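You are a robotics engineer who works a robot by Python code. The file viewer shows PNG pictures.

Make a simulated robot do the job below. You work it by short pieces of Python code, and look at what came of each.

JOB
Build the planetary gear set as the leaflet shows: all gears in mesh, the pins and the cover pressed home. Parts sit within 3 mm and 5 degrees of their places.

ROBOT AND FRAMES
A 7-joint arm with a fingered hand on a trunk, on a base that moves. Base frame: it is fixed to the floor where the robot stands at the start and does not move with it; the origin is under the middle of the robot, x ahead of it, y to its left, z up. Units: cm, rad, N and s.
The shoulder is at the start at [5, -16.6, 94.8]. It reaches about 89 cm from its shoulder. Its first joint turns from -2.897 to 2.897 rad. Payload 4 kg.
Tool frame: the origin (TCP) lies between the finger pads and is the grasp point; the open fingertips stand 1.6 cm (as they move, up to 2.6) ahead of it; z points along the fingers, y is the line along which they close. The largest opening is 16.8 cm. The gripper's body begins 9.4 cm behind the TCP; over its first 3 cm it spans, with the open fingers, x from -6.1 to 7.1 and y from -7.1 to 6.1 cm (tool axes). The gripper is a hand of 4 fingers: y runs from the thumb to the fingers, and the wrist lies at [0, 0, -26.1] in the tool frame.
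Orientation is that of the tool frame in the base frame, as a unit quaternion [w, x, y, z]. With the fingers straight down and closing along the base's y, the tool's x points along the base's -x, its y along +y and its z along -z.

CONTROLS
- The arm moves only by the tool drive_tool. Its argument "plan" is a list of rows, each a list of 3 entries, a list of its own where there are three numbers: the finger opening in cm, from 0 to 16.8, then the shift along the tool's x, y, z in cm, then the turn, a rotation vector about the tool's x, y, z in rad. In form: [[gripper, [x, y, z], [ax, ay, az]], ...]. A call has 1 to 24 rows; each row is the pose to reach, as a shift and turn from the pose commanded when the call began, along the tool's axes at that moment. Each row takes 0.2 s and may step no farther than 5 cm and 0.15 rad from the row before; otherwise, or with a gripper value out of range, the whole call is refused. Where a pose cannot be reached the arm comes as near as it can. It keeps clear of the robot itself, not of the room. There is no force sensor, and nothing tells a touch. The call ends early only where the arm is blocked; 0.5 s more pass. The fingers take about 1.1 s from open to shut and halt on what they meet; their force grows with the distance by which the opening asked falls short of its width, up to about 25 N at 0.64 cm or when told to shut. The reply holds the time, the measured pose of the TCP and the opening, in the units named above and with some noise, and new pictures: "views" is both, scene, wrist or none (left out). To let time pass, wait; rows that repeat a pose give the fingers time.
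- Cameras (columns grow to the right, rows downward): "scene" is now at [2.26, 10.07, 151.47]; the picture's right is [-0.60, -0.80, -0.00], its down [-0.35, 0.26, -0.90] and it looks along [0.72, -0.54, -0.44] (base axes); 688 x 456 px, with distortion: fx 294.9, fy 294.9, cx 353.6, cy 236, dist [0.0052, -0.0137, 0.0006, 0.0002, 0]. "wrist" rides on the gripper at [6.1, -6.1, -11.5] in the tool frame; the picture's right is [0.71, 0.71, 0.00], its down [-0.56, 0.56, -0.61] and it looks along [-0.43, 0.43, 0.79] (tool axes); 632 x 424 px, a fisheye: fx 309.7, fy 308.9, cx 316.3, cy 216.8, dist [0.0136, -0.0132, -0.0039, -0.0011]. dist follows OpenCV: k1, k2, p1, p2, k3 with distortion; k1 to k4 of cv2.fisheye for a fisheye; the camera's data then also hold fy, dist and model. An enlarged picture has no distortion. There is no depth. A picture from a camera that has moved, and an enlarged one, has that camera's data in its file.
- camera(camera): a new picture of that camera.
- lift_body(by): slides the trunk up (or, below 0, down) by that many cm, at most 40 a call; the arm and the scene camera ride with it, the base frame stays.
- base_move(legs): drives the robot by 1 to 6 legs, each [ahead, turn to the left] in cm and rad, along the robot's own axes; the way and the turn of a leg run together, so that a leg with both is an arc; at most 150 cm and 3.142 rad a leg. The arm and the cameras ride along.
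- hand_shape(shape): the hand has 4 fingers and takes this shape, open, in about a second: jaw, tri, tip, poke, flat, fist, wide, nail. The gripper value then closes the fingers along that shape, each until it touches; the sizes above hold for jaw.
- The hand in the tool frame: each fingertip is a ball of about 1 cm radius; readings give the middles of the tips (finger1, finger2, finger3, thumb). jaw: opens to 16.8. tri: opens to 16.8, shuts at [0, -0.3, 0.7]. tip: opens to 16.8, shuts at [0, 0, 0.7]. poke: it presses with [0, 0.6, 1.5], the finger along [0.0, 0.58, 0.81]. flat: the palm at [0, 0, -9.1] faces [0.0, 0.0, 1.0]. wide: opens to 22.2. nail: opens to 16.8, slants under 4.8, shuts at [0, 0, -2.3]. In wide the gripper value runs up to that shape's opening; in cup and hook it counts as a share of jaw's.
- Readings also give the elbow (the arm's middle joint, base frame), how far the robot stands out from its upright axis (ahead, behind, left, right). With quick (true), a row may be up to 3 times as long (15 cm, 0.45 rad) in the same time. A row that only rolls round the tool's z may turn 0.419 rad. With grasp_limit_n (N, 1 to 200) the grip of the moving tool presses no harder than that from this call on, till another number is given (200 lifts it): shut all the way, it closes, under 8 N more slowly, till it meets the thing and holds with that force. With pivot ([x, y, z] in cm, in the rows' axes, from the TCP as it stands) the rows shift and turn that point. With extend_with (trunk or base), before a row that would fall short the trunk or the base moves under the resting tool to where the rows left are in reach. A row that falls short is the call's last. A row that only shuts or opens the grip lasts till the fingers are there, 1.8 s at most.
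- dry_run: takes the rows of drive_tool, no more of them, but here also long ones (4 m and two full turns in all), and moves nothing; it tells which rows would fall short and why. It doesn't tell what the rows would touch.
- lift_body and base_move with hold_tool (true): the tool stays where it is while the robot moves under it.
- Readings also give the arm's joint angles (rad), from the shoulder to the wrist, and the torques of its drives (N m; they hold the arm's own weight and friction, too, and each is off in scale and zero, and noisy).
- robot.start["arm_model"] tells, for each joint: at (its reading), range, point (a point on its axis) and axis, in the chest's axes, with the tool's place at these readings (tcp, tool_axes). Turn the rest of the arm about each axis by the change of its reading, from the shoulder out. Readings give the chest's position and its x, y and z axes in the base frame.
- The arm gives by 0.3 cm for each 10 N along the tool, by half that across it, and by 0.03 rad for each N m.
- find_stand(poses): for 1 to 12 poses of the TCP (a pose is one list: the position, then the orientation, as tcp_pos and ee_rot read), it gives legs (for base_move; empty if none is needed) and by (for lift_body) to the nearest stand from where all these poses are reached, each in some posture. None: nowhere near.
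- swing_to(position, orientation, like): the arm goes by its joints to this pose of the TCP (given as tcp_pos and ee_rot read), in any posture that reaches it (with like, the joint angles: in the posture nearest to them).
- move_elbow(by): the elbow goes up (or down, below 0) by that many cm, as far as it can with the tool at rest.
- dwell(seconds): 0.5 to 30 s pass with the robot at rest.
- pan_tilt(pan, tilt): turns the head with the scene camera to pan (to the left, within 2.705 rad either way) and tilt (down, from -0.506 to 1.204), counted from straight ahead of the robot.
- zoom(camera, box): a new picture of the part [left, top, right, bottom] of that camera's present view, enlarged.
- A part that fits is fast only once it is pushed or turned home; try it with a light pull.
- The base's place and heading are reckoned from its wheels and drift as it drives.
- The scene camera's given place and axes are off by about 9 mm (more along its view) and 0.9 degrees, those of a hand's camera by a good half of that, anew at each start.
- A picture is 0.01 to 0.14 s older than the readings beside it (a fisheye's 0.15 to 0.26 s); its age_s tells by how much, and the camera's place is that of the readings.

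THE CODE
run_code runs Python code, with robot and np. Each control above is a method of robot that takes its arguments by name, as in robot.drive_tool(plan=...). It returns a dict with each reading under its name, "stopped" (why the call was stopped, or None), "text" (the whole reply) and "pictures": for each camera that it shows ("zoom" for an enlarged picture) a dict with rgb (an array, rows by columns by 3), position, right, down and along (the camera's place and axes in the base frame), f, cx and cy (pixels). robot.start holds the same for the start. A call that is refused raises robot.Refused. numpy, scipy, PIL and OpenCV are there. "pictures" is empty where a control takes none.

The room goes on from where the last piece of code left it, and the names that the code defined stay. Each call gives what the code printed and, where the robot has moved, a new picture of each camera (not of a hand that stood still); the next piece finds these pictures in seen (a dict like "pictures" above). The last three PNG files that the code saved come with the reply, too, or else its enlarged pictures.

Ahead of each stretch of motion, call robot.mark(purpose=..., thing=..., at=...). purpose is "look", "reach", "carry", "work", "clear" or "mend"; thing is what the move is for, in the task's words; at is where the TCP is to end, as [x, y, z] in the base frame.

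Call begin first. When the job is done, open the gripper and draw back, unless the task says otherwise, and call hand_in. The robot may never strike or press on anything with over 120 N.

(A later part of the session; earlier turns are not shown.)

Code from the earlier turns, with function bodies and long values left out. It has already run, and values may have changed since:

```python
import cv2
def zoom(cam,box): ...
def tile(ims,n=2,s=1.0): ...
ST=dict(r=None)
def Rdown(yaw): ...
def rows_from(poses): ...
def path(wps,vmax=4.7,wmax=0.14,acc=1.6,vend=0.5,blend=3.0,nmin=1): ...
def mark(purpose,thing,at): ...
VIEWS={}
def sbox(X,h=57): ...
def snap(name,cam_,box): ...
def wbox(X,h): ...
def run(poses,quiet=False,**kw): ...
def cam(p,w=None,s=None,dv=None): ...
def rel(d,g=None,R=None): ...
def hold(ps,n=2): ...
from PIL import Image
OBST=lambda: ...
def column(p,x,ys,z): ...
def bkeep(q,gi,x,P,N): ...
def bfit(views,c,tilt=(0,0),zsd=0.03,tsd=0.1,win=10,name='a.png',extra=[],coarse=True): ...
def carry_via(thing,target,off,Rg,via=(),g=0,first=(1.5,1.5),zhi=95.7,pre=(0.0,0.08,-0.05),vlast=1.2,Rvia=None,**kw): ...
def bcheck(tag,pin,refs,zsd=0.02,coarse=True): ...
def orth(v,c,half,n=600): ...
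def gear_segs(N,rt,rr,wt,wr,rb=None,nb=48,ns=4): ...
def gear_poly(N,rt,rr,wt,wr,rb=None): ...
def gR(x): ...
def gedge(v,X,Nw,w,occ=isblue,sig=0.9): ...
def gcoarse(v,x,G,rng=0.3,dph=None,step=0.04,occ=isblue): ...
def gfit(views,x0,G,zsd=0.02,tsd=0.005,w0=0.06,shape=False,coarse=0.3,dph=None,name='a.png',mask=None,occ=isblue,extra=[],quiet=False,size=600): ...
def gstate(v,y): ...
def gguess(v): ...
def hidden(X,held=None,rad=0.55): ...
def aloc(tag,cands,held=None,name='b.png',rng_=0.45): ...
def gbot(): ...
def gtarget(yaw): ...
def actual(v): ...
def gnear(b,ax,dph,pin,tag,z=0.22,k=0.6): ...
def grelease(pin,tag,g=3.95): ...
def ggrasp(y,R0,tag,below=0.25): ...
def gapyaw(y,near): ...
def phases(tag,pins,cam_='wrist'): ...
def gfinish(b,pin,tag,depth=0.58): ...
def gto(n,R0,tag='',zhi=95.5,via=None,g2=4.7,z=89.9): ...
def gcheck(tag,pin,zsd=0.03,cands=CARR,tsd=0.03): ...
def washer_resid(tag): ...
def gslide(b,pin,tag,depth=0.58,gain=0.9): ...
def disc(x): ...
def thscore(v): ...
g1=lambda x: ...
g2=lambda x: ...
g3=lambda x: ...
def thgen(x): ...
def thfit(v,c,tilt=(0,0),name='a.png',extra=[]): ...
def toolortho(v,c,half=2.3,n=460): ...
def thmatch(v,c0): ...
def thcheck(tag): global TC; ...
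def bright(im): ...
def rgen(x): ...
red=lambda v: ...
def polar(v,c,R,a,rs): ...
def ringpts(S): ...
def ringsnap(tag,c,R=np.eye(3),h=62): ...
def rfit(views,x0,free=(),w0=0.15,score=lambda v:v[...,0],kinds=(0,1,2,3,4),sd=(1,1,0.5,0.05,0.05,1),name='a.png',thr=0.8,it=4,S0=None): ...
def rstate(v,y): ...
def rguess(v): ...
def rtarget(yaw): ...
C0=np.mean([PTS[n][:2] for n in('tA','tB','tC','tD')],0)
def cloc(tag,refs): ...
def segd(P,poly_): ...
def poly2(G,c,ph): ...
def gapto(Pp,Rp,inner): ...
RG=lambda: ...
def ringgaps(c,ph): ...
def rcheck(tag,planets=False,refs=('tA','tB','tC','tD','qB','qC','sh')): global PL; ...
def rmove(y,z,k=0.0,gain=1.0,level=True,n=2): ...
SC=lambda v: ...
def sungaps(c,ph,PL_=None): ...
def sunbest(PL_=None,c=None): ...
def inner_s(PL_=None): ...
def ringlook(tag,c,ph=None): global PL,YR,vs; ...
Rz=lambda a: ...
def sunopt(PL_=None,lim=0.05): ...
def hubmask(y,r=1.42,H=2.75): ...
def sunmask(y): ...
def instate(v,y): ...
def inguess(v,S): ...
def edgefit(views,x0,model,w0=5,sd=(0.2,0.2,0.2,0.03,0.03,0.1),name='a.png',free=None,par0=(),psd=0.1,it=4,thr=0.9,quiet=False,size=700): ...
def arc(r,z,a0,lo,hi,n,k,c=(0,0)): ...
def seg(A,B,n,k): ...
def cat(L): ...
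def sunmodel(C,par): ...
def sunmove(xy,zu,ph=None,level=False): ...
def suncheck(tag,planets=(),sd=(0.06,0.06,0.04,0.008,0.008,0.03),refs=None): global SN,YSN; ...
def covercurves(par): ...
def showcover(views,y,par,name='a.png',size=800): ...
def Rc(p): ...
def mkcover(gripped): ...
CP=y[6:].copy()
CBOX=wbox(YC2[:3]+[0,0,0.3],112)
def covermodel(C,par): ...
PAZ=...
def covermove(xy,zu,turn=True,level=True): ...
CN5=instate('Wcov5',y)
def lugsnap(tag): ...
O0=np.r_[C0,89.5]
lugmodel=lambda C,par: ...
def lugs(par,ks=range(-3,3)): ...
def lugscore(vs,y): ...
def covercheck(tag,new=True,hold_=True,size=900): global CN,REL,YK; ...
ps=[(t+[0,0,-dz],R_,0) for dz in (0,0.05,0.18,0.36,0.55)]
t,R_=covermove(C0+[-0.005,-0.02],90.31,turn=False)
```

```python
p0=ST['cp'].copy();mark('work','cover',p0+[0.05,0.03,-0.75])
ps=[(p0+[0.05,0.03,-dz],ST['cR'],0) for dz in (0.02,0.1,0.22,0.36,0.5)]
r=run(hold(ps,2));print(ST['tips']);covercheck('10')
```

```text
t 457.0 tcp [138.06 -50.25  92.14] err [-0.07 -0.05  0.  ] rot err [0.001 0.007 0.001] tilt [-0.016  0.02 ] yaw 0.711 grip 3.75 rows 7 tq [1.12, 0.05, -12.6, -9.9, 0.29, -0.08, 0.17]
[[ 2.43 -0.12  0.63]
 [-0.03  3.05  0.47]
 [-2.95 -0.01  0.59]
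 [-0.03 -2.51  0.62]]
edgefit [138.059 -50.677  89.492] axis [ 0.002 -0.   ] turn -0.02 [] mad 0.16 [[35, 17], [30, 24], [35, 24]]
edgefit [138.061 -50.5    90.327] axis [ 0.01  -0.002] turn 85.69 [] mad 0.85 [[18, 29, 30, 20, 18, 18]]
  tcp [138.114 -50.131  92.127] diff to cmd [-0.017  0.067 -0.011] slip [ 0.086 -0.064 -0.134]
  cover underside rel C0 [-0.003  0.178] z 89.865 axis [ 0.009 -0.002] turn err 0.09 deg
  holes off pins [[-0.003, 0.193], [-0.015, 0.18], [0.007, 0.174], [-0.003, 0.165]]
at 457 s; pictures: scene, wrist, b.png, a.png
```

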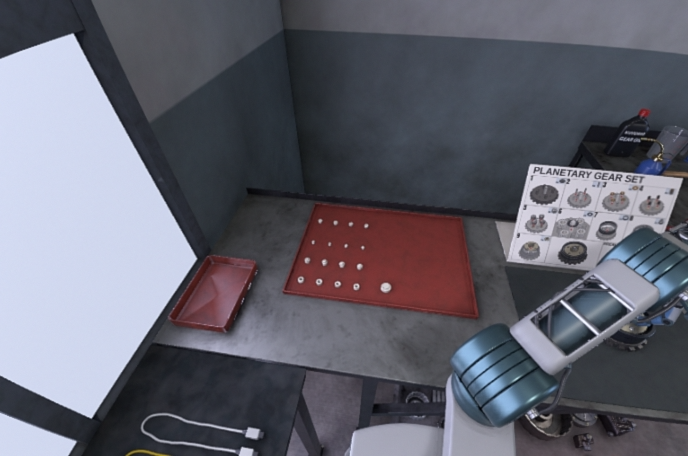

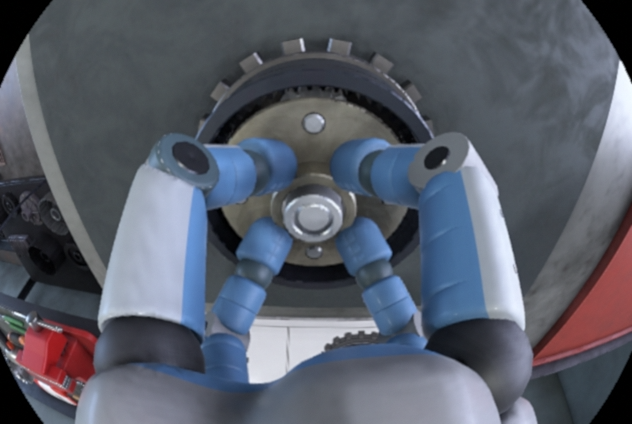

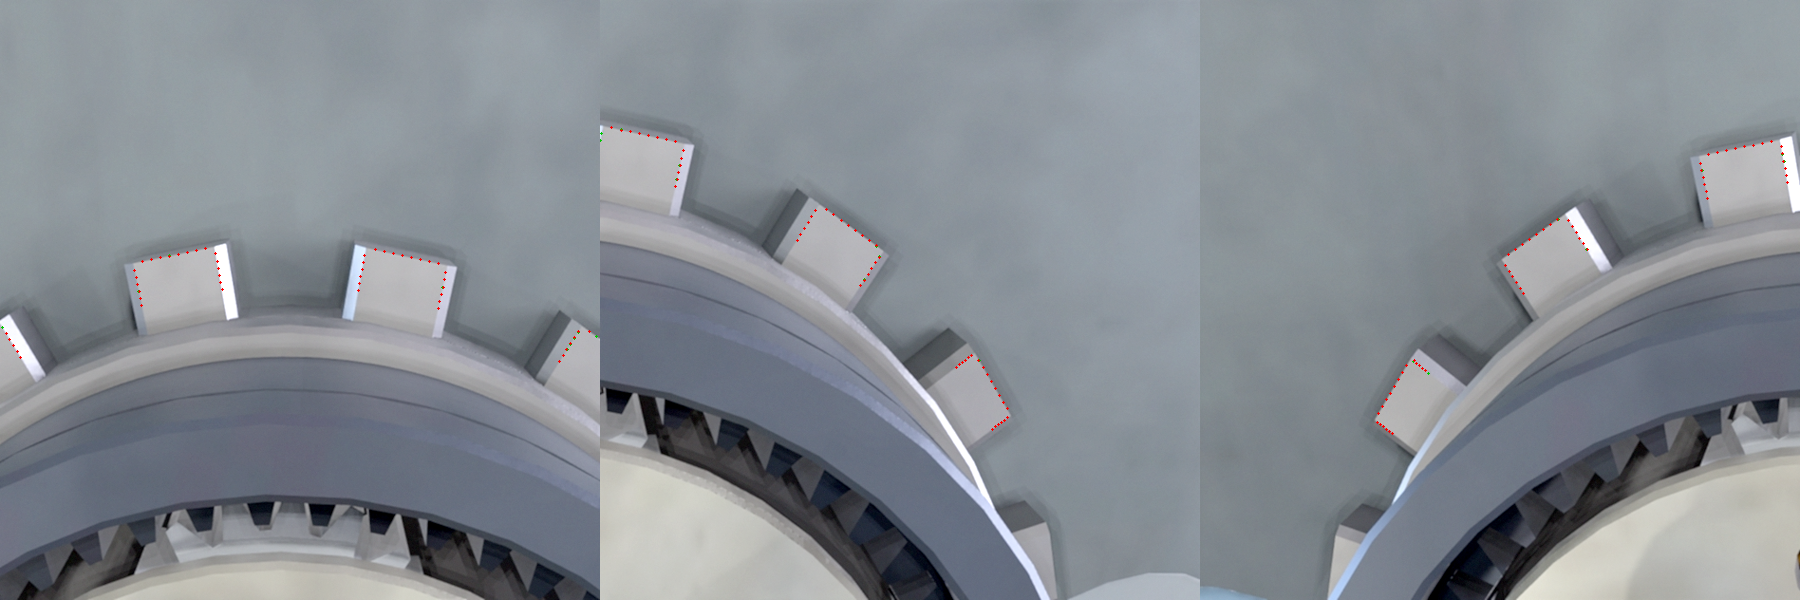

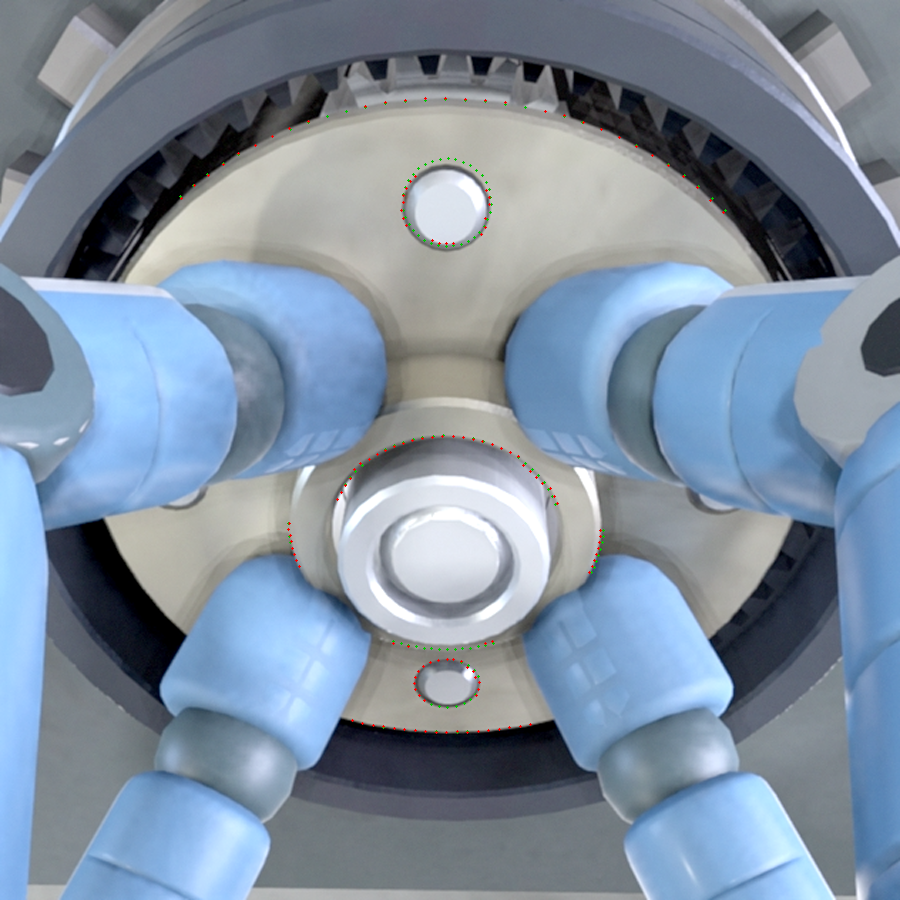

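```python
def covermodel2(C,par):
    rp,rh,ru,H,rb,th,pc=CP;a0=np.arctan2(C[1],C[0])
    return cat([arc(rp,-0.06,a0,163,197,18,0),arc(rp,-0.06,a0,-40,40,32,1),arc(rp,-0.06,a0,100,125,10,0),arc(rp,-0.06,a0,-125,-100,10,0),arc(rb,H,a0,-60,60,24,2),arc(ru,H-0.07,a0,88,108,8,3),arc(ru,H-0.07,a0,-108,-88,8,3)])
CN=instate('Wcov9',edgefit(['Wcov9'],inguess('Wcov9',CN5),covermodel,w0=6,sd=(0.1,0.1,0.1,0.02,0.02,0.03),it=5,name=None));CN9=CN
for v in ('Wcov9','Wcov10'):
    y=edgefit([v],inguess(v,CN9),covermodel2,w0=2.5,sd=(0.05,0.05,0.05,0.01,0.01,0.003),it=4,name=None);print(instate(v,y)['c']-CN9['c'])
p0=ST['cp'].copy();mark('work','cover',p0+[0,-0.03,-0.25]);PZ0=p0[2]
ps=[(p0+[0,-0.03,-dz],ST['cR'],0) for dz in (0.1,0.22,0.36,0.5,0.65,0.8,0.92,1.0)]
r=run(hold(ps,2));print(ST['tips'])
snap('Wcov11','wrist',CBOX);vs=lugsnap('c11');Image.fromarray(tile([cv2.resize(bright(VIEWS[v]['rgb']),(800,800)) for v in ('Wcov10','Wcov11')],2)).save('a.png')
```

```text
edgefit [138.023 -50.637  90.689] axis [0.002 0.005] turn 85.63 [] mad 0.40 [[18, 30, 28, 30, 33, 24]]
edgefit [138.022 -50.641  90.676] axis [0.004 0.007] turn 85.63 [] mad 0.41 [[38, 30, 23, 16]]
[-0.003  0.002  0.013]
edgefit [138.042 -50.621  90.172] axis [0.005 0.006] turn 85.70 [] mad 0.35 [[38, 23, 24, 16]]
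[-0.009  0.019  0.019]
t 459.5 tcp [138.06 -50.29  91.97] err [-0.05 -0.13  0.84] rot err [-0.001  0.006  0.001] tilt [-0.015  0.018] yaw 0.711 grip 3.85 rows 10 tq [-0.04, -1.38, -7.04, -5.08, -0.2, -0.87, 0.17]
[[ 2.42  0.03  0.58]
 [-0.03  3.05  0.47]
 [-2.98 -0.02  0.51]
 [-0.03 -2.51  0.62]]
at 460 s; pictures: scene, wrist, a.png
```

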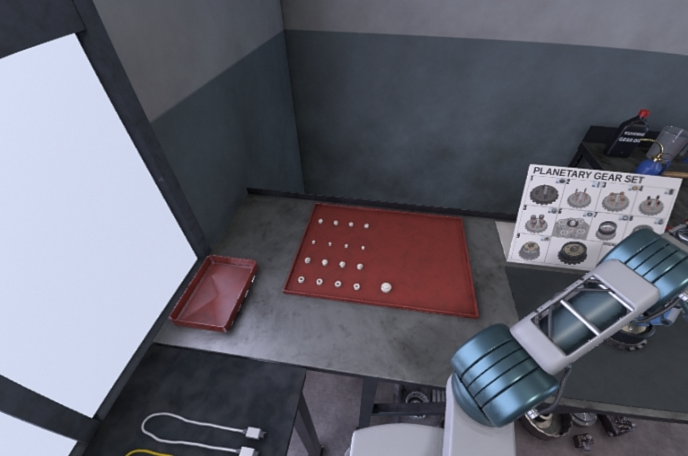

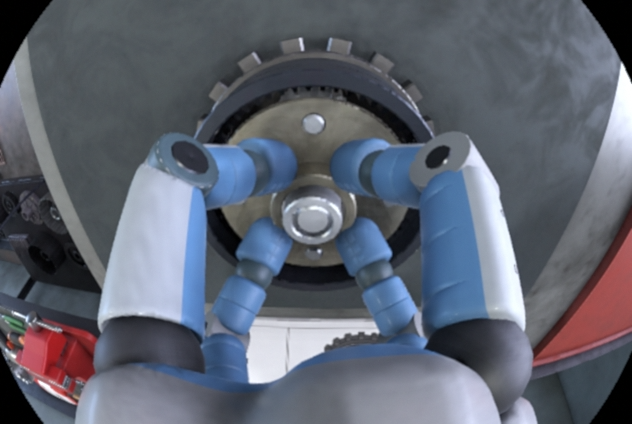

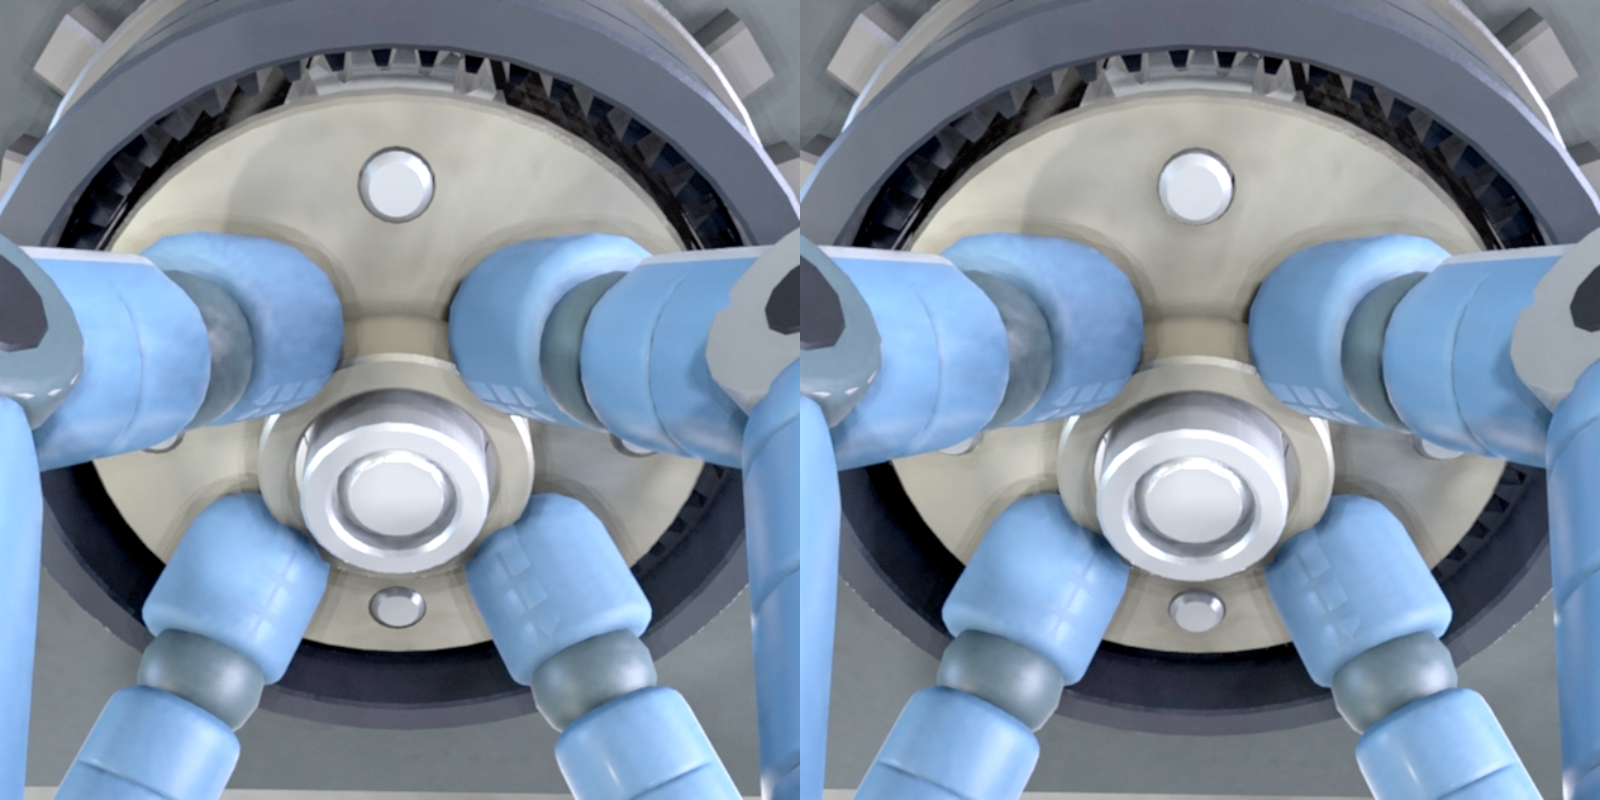

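```python
def covermeas(tag,new=True,w0=2.5):
    v='Wcov'+tag
    if new: snap(v,'wrist',CBOX);vs=lugsnap('c'+tag)
    else: vs=['Lc%s_%d'%(tag,i) for i in range(3)]
    G_=[(dx,dy) for dx in np.arange(-0.3,0.31,0.03) for dy in np.arange(-0.3,0.31,0.03)];sc=[lugscore(vs,np.r_[O0+[dx,dy,0],0,0,0]) for dx,dy in G_];dx,dy=G_[int(np.argmax(sc))]
    k=edgefit(vs,np.r_[O0+[dx,dy,0],0,0,0],lugmodel,w0=3,sd=(0.2,0.2,0.15,0.0015,0.0015,0.003),it=5,name=None)
    y=edgefit([v],inguess(v,CN9),covermodel2,w0=w0,sd=(0.08,0.08,0.1,0.01,0.01,0.003),it=5,size=900)
    Rk=gR(k);T=lambda X:O0+Rk.T@(X-k[:3]);c=T(y[:3])
    print('  tcp',T(cam(VIEWS[v])['TP']).round(3),'plate top rel C0',(c[:2]-C0).round(3),'z %.3f'%c[2],'axis',(Rk.T@gR(y))[:2,2].round(4),'in hand',(instate(v,y)['c']-CN9['c']).round(3))
covermeas('10',False);covermeas('11',False)
p0=ST['cp'].copy();mark('work','cover',p0+[0,0,0.9])
ps=[(p0+[0,0,dz],ST['cR'],0) for dz in (0.25,0.55,0.8,0.98,1.12,1.22)]
r=run(hold(ps,2));print(ST['tips']);covermeas('12',w0=4)
Image.fromarray(tile([cv2.resize(bright(VIEWS[v]['rgb']),(800,800)) for v in ('Wcov11','Wcov12')],2)).save('b.png')
```

```text
edgefit [138.059 -50.677  89.492] axis [ 0.002 -0.   ] turn -0.02 [] mad 0.16 [[35, 17], [30, 24], [35, 24]]
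edgefit [138.042 -50.621  90.172] axis [0.005 0.006] turn 85.70 [] mad 0.34 [[38, 23, 24, 16]]
  tcp [138.114 -50.131  92.127] plate top rel C0 [-0.018  0.056] z 90.180 axis [0.004 0.006] in hand [-0.008  0.019  0.019]
edgefit [138.031 -50.647  89.551] axis [ 0.001 -0.   ] turn -0.02 [] mad 0.16 [[34, 17], [30, 24], [36, 24]]
edgefit [138.036 -50.635  90.072] axis [0.002 0.009] turn 85.70 [] mad 0.40 [[38, 21, 23, 16]]
  tcp [138.14  -50.166  91.912] plate top rel C0 [0.005 0.012] z 90.022 axis [0.001 0.009] in hand [-0.009  0.018 -0.035]
t 461.7 tcp [138.   -50.23  91.99] err [-0.11 -0.07 -0.36] rot err [0.005 0.002 0.002] tilt [-0.011  0.024] yaw 0.713 grip 3.82 rows 8 tq [-0.53, -1.33, -15.87, -12.55, -0.06, 0.26, 0.16]
[[ 2.48  0.05  0.64]
 [-0.03  3.05  0.47]
 [-2.98 -0.02  0.51]
 [-0.03 -2.51  0.62]]
edgefit [138.029 -50.583  89.417] axis [0.001 0.001] turn 0.01 [] mad 0.14 [[32, 18], [30, 24], [36, 24]]
edgefit [138.022 -50.571  89.939] axis [0.    0.008] turn 85.68 [] mad 0.41 [[38, 21, 23, 16]]
  tcp [138.123 -50.174  92.013] plate top rel C0 [-0.007  0.012] z 90.023 axis [-0.001  0.007] in hand [-0.016  0.022  0.061]
at 462 s; pictures: scene, wrist, a.png, b.png
```

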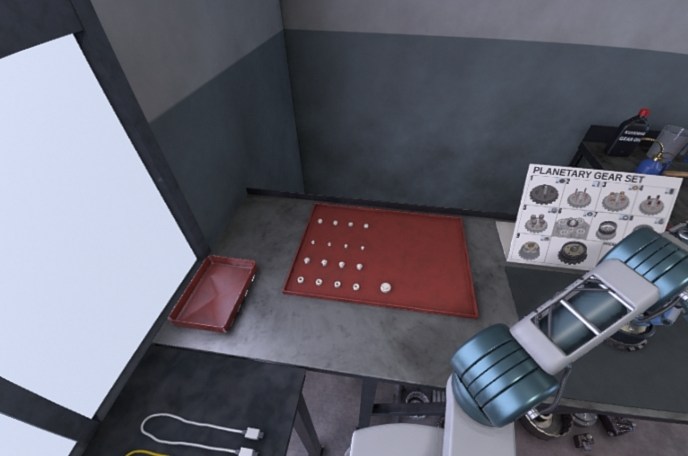

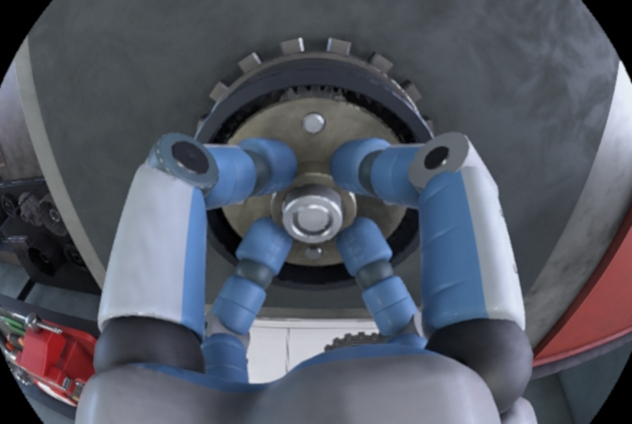

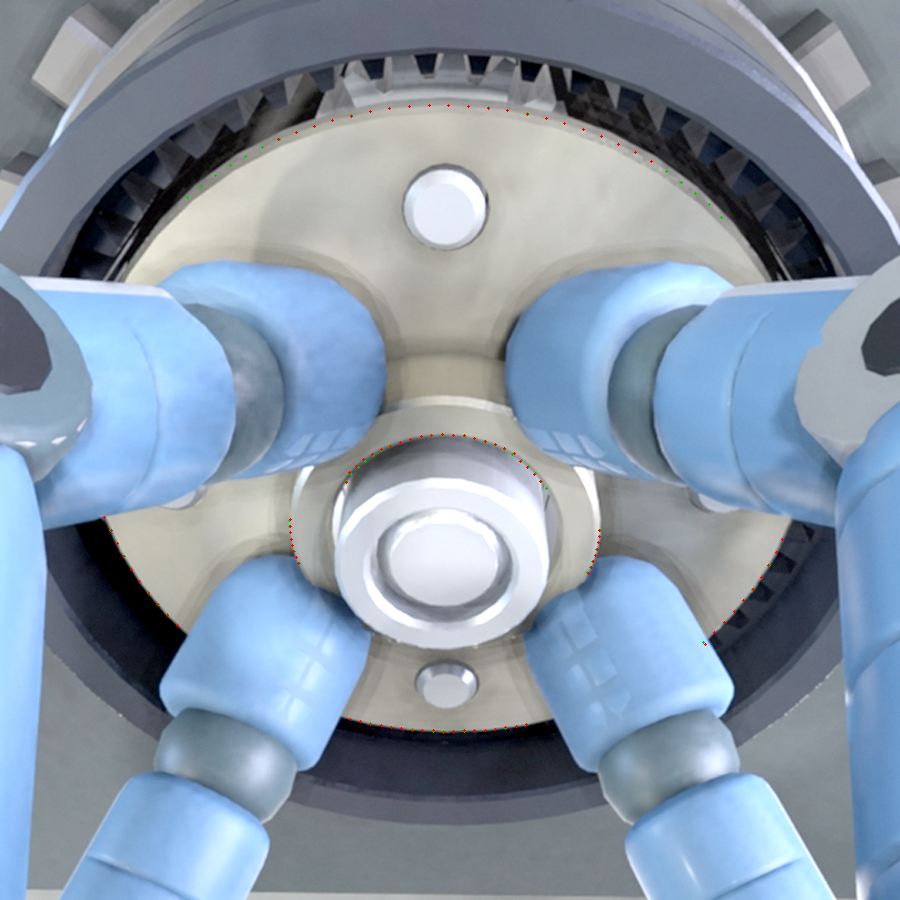

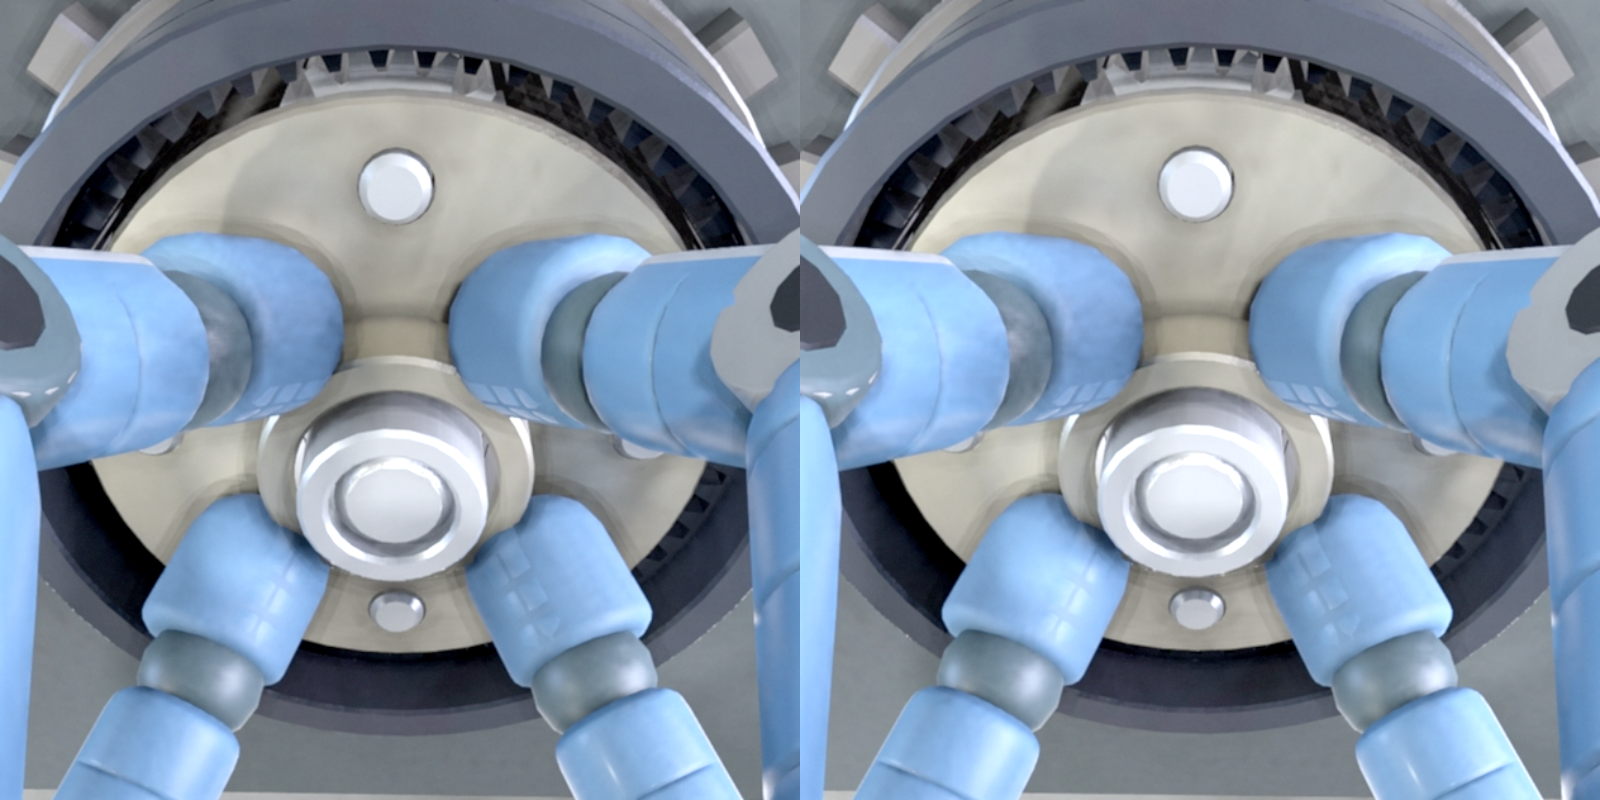

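```python
p0=ST['cp'].copy();mark('clear','cover',p0+[0,0,4.2])
r=run([rel([0,0,-0.2],0),rel([0,0,-0.33],0),rel([0,0,-0.33],6.0)],quiet=True);print(ST['tips'])
ps=path([(p0+[0,0,1.2],None,6.5,1.0),(p0+[0,0,4.2],None,11.0,2.0)])
r=run(hold(ps,3));print(ST['tips'])
aloc('f1',['tA','tB','tC','tD','sh'])
p=snap('final1','wrist',wbox(np.r_[C0,89.4],105));Image.fromarray(cv2.resize(bright(p['rgb']),(1000,1000),interpolation=cv2.INTER_CUBIC)).save('c.png')
vs=lugsnap('f1');k=edgefit(vs,np.r_[O0,0,0,0],lugmodel,w0=3,sd=(0.2,0.2,0.15,0.0015,0.0015,0.003),it=5,name=None)
def covermodel3(C,par):
    rp,rh,ru,H,rb,th,pc=CP;a0=np.arctan2(C[1],C[0])
    return cat([arc(rp,-0.06,a0,70,290,70,0),arc(rp,-0.06,a0,-40,40,32,1),arc(rb,H,a0,-60,60,24,2)])
y=edgefit(['final1'],np.r_[C0,90.02,0,0,PAZ],covermodel3,w0=3,sd=(0.1,0.1,0.15,0.01,0.01,0.003),it=5,size=900)
vs=ringsnap('f1',np.r_[C0,87.265]);YR=rfit(vs,np.r_[C0,87.255,0,0.01,0],kinds=(2,3),w0=0.2,score=SC,thr=0.7,sd=(1,1,0.3,0.01,0.01,1),name=None)
```

```text
[[ 3.93 -0.01  0.6 ]
 [-0.03  4.    0.64]
 [-4.01  0.03  0.65]
 [ 0.07 -3.91  0.58]]
t 464.8 tcp [138.31 -50.27  96.61] err [ 0.2  -0.11  0.06] rot err [-0.     0.004  0.003] tilt [-0.013  0.019] yaw 0.713 grip 10.85 rows 7 tq [0.75, -0.66, -10.94, -8.95, 0.08, -0.08, 0.16]
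[[ 6.42  0.03  0.59]
 [ 0.07  6.42  0.67]
 [-6.31 -0.1   0.66]
 [ 0.08 -6.39  0.73]]
aloc ['tA', 'tB', 'tC', 'tD', 'sh'] -> ['tA', 'tB', 'tC', 'tD'] [-0.089  0.004 -0.048] [ 0.    -0.    -0.001] res [ 1.   0.8  0.1  0.4 -0.4 -0.5 -0.8 -0.8]
edgefit [138.058 -50.596  89.45 ] axis [ 0.001 -0.001] turn -0.09 [] mad 0.20 [[48, 32], [36, 24], [36, 24]]
edgefit [138.045 -50.599  89.91 ] axis [-0.002  0.017] turn 85.62 [] mad 0.44 [[70, 10, 23]]
rfit [138.068 -50.577  87.215] axis [-0.009  0.014] tooth at 5.96 {} mad 0.55 [[0, 0, 18, 1], [0, 0, 7, 7], [0, 0, 0, 29], [0, 0, 0, 28], [0, 0, 0, 33], [0, 0, 10, 9]]
at 465 s; pictures: scene, wrist, b.png, c.png, a.png
```

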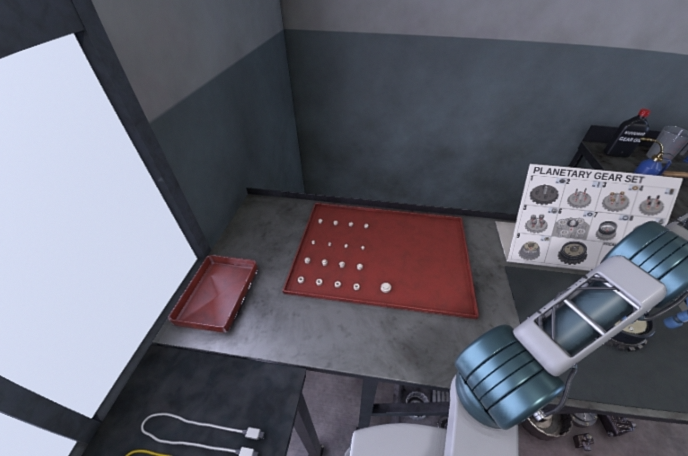

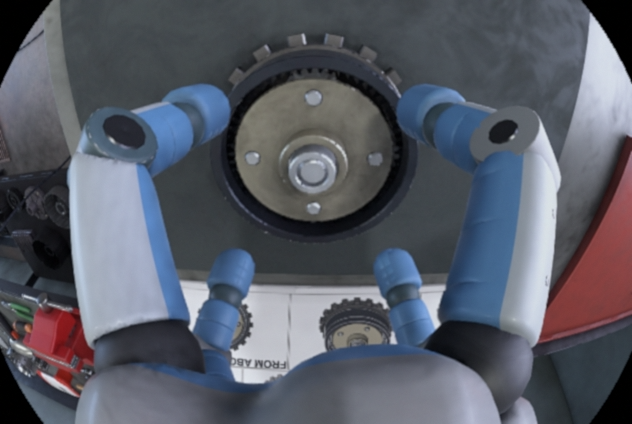

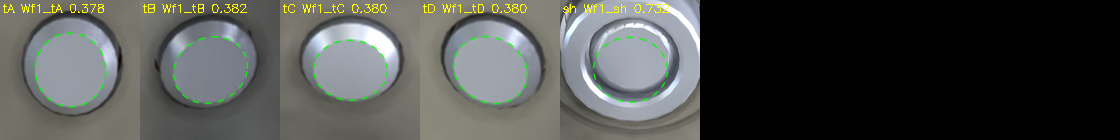

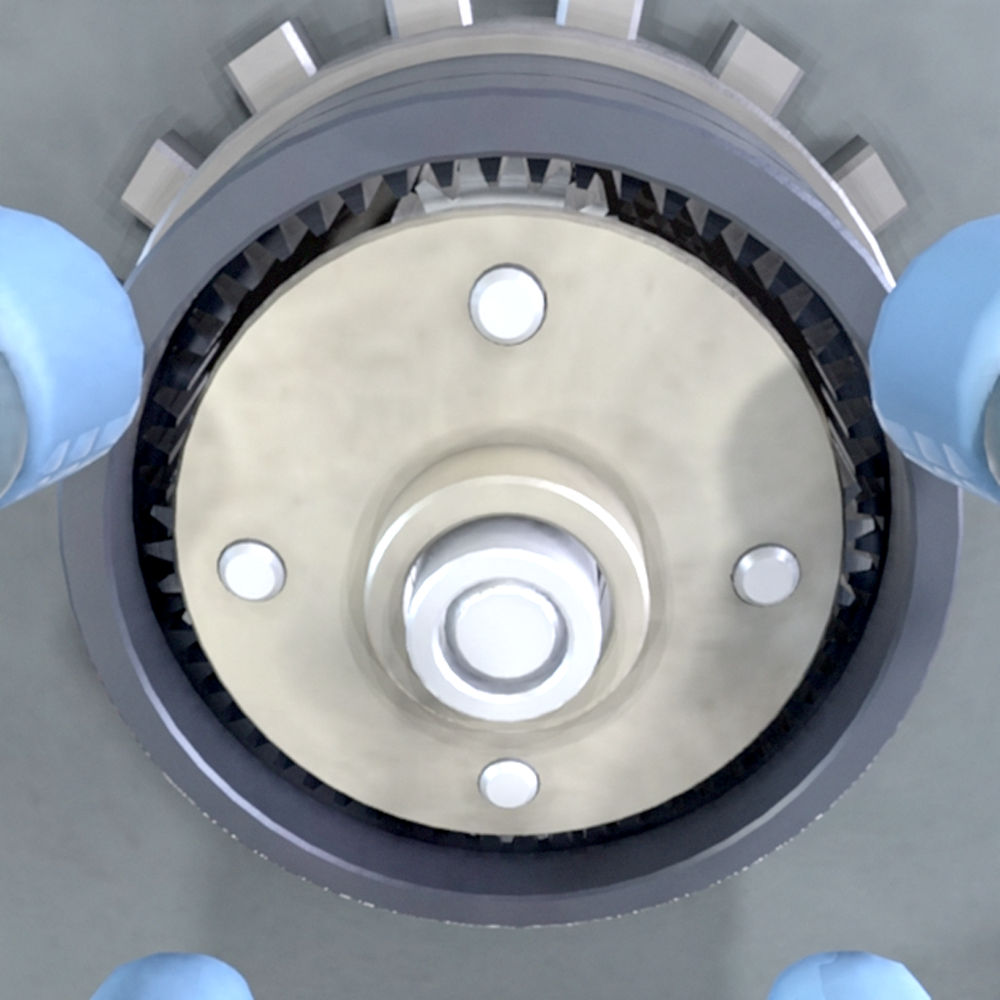

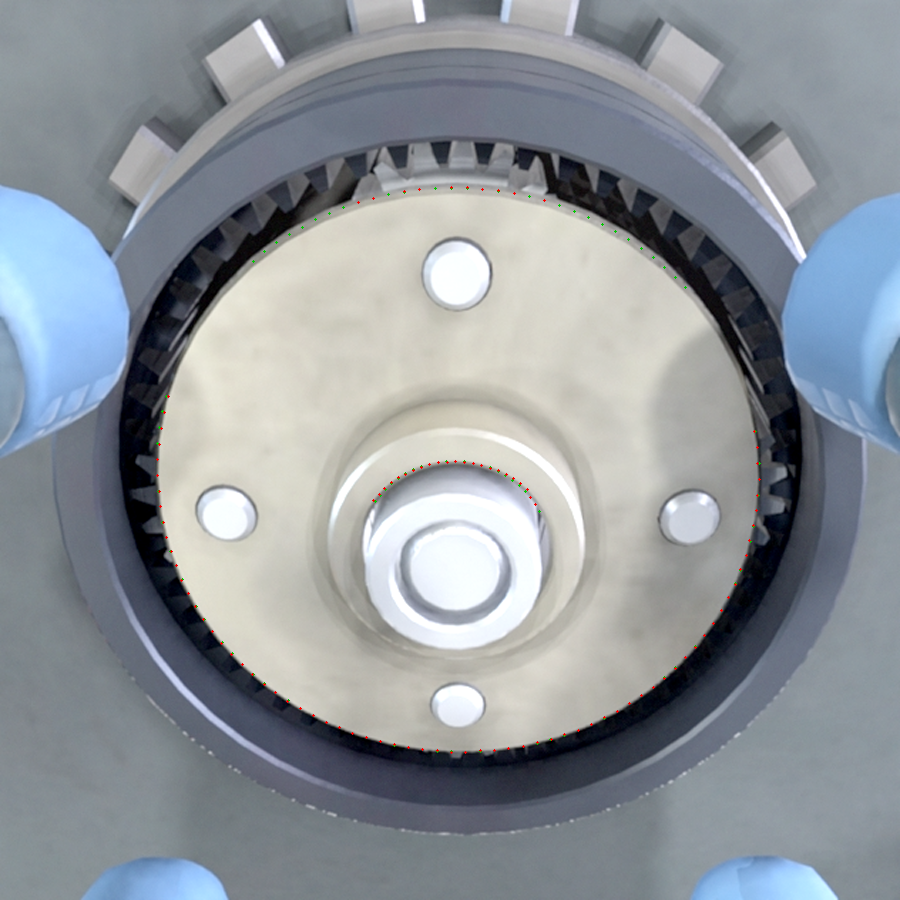

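```python
p0=ST['cp'].copy();t=np.array([168.0,-48.0,104.0]);mark('clear','planetary gear set',t)
ps=path([(p0+[1.5,0.3,4.0],None,13.0),(t,Rdown(0.95),14.0)],blend=4)
print(robot.dry_run(plan=rows_from(ps))['text'][:80])
r=run(hold(ps,1))
p1=snap('Sfin','scene',sbox(np.r_[C0,89],57));p2=zoom('scene',[495,150,688,285])
Image.fromarray(bright(p1['rgb'])).resize((1376,912),Image.BICUBIC).save('a.png');Image.fromarray(p2['rgb']).resize((1376,912),Image.BICUBIC).save('b.png')
```

```text
every row is in reach
fingertips at the last pose, as now bent (base frame): [[1
t 467.2 tcp [168.01 -48.06 104.07] err [ 0.01 -0.06  0.07] rot err [0.001 0.003 0.004] tilt [-0.003  0.001] yaw 0.954 grip 13.96 rows 11 tq [1.07, -0.79, -6.15, -9.05, -0.05, 0.04, 0.18]
at 467 s; pictures: scene, wrist, a.png, b.png
```

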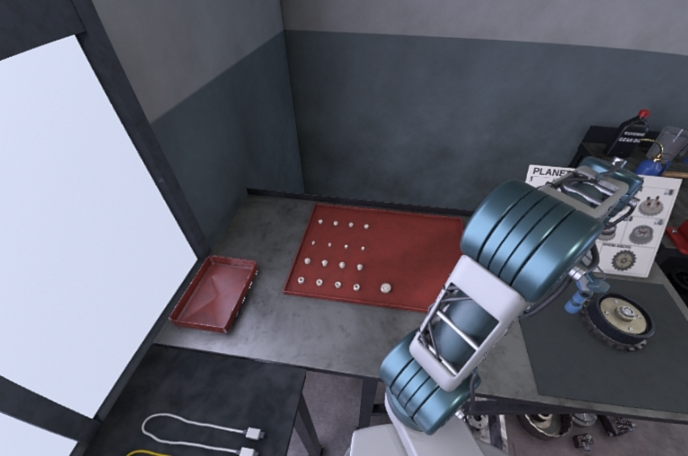

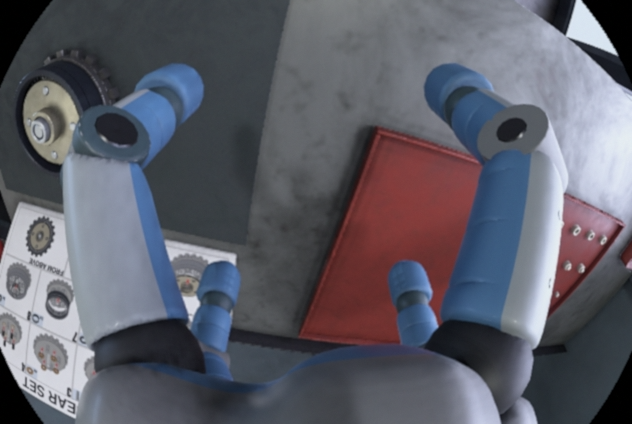

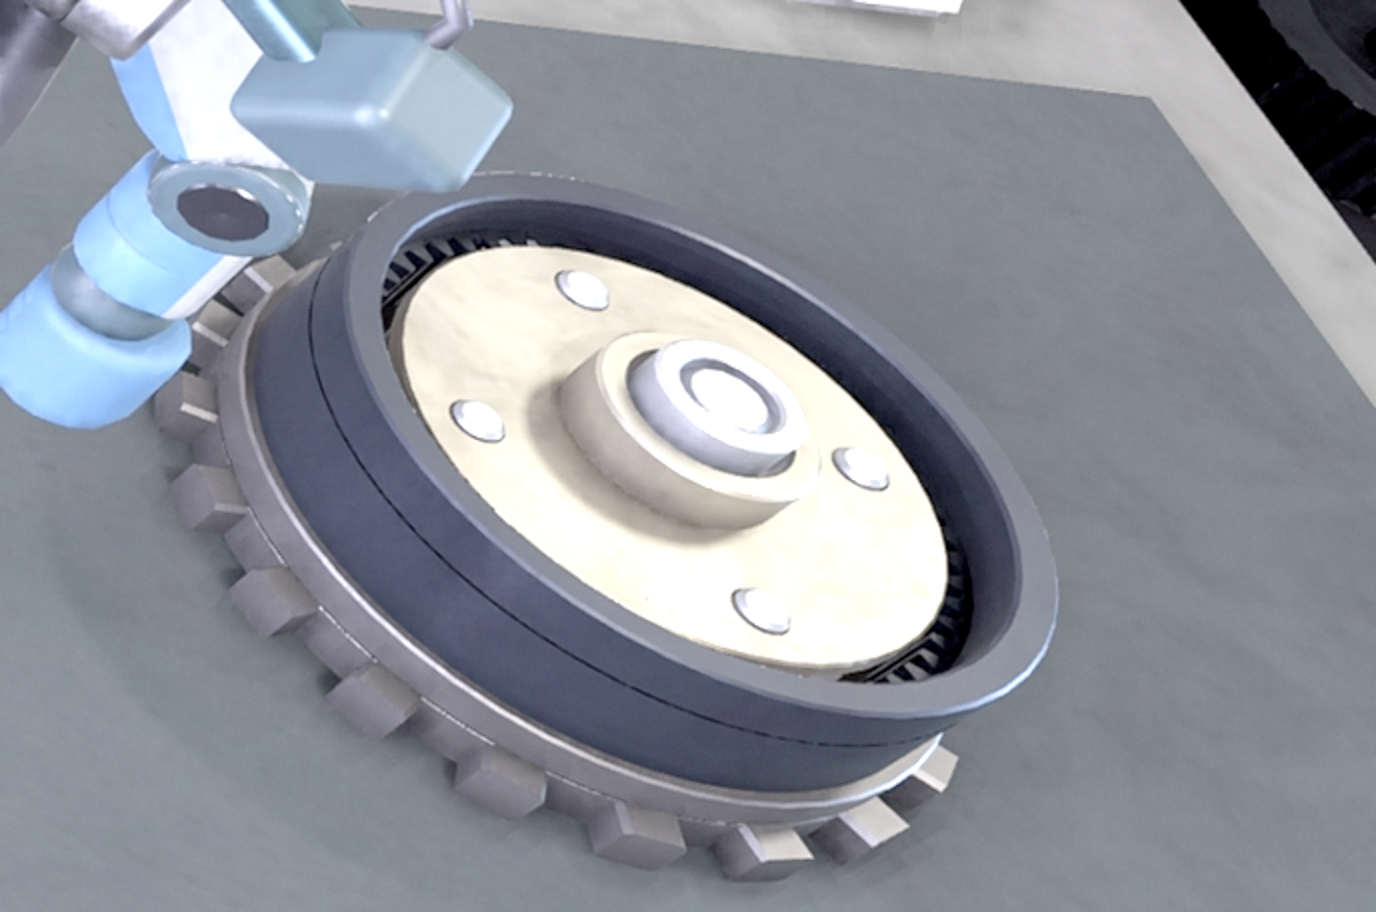

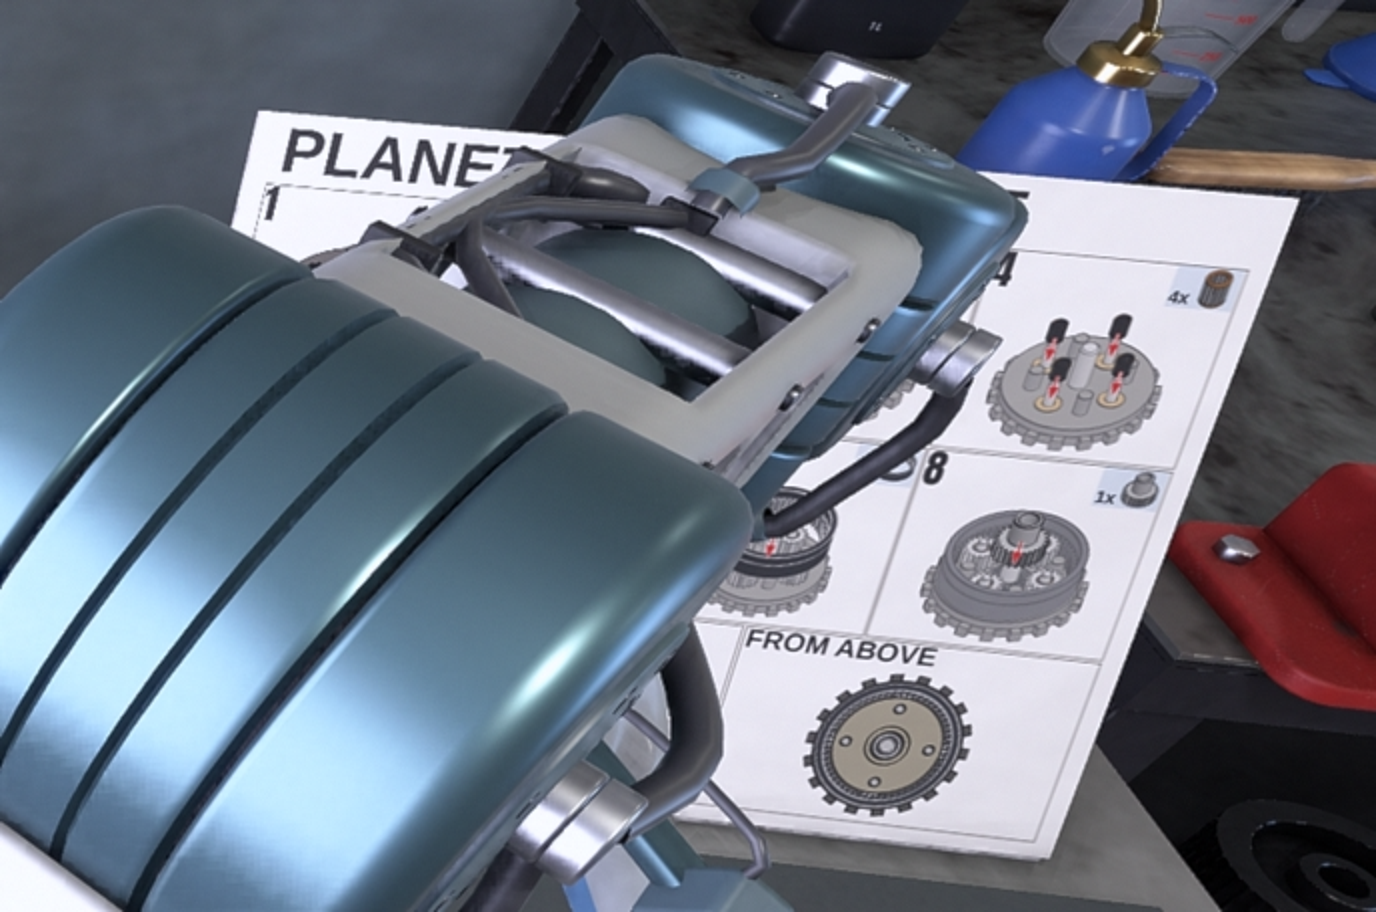

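Request:
hand_in()

```text
Handed in.
```

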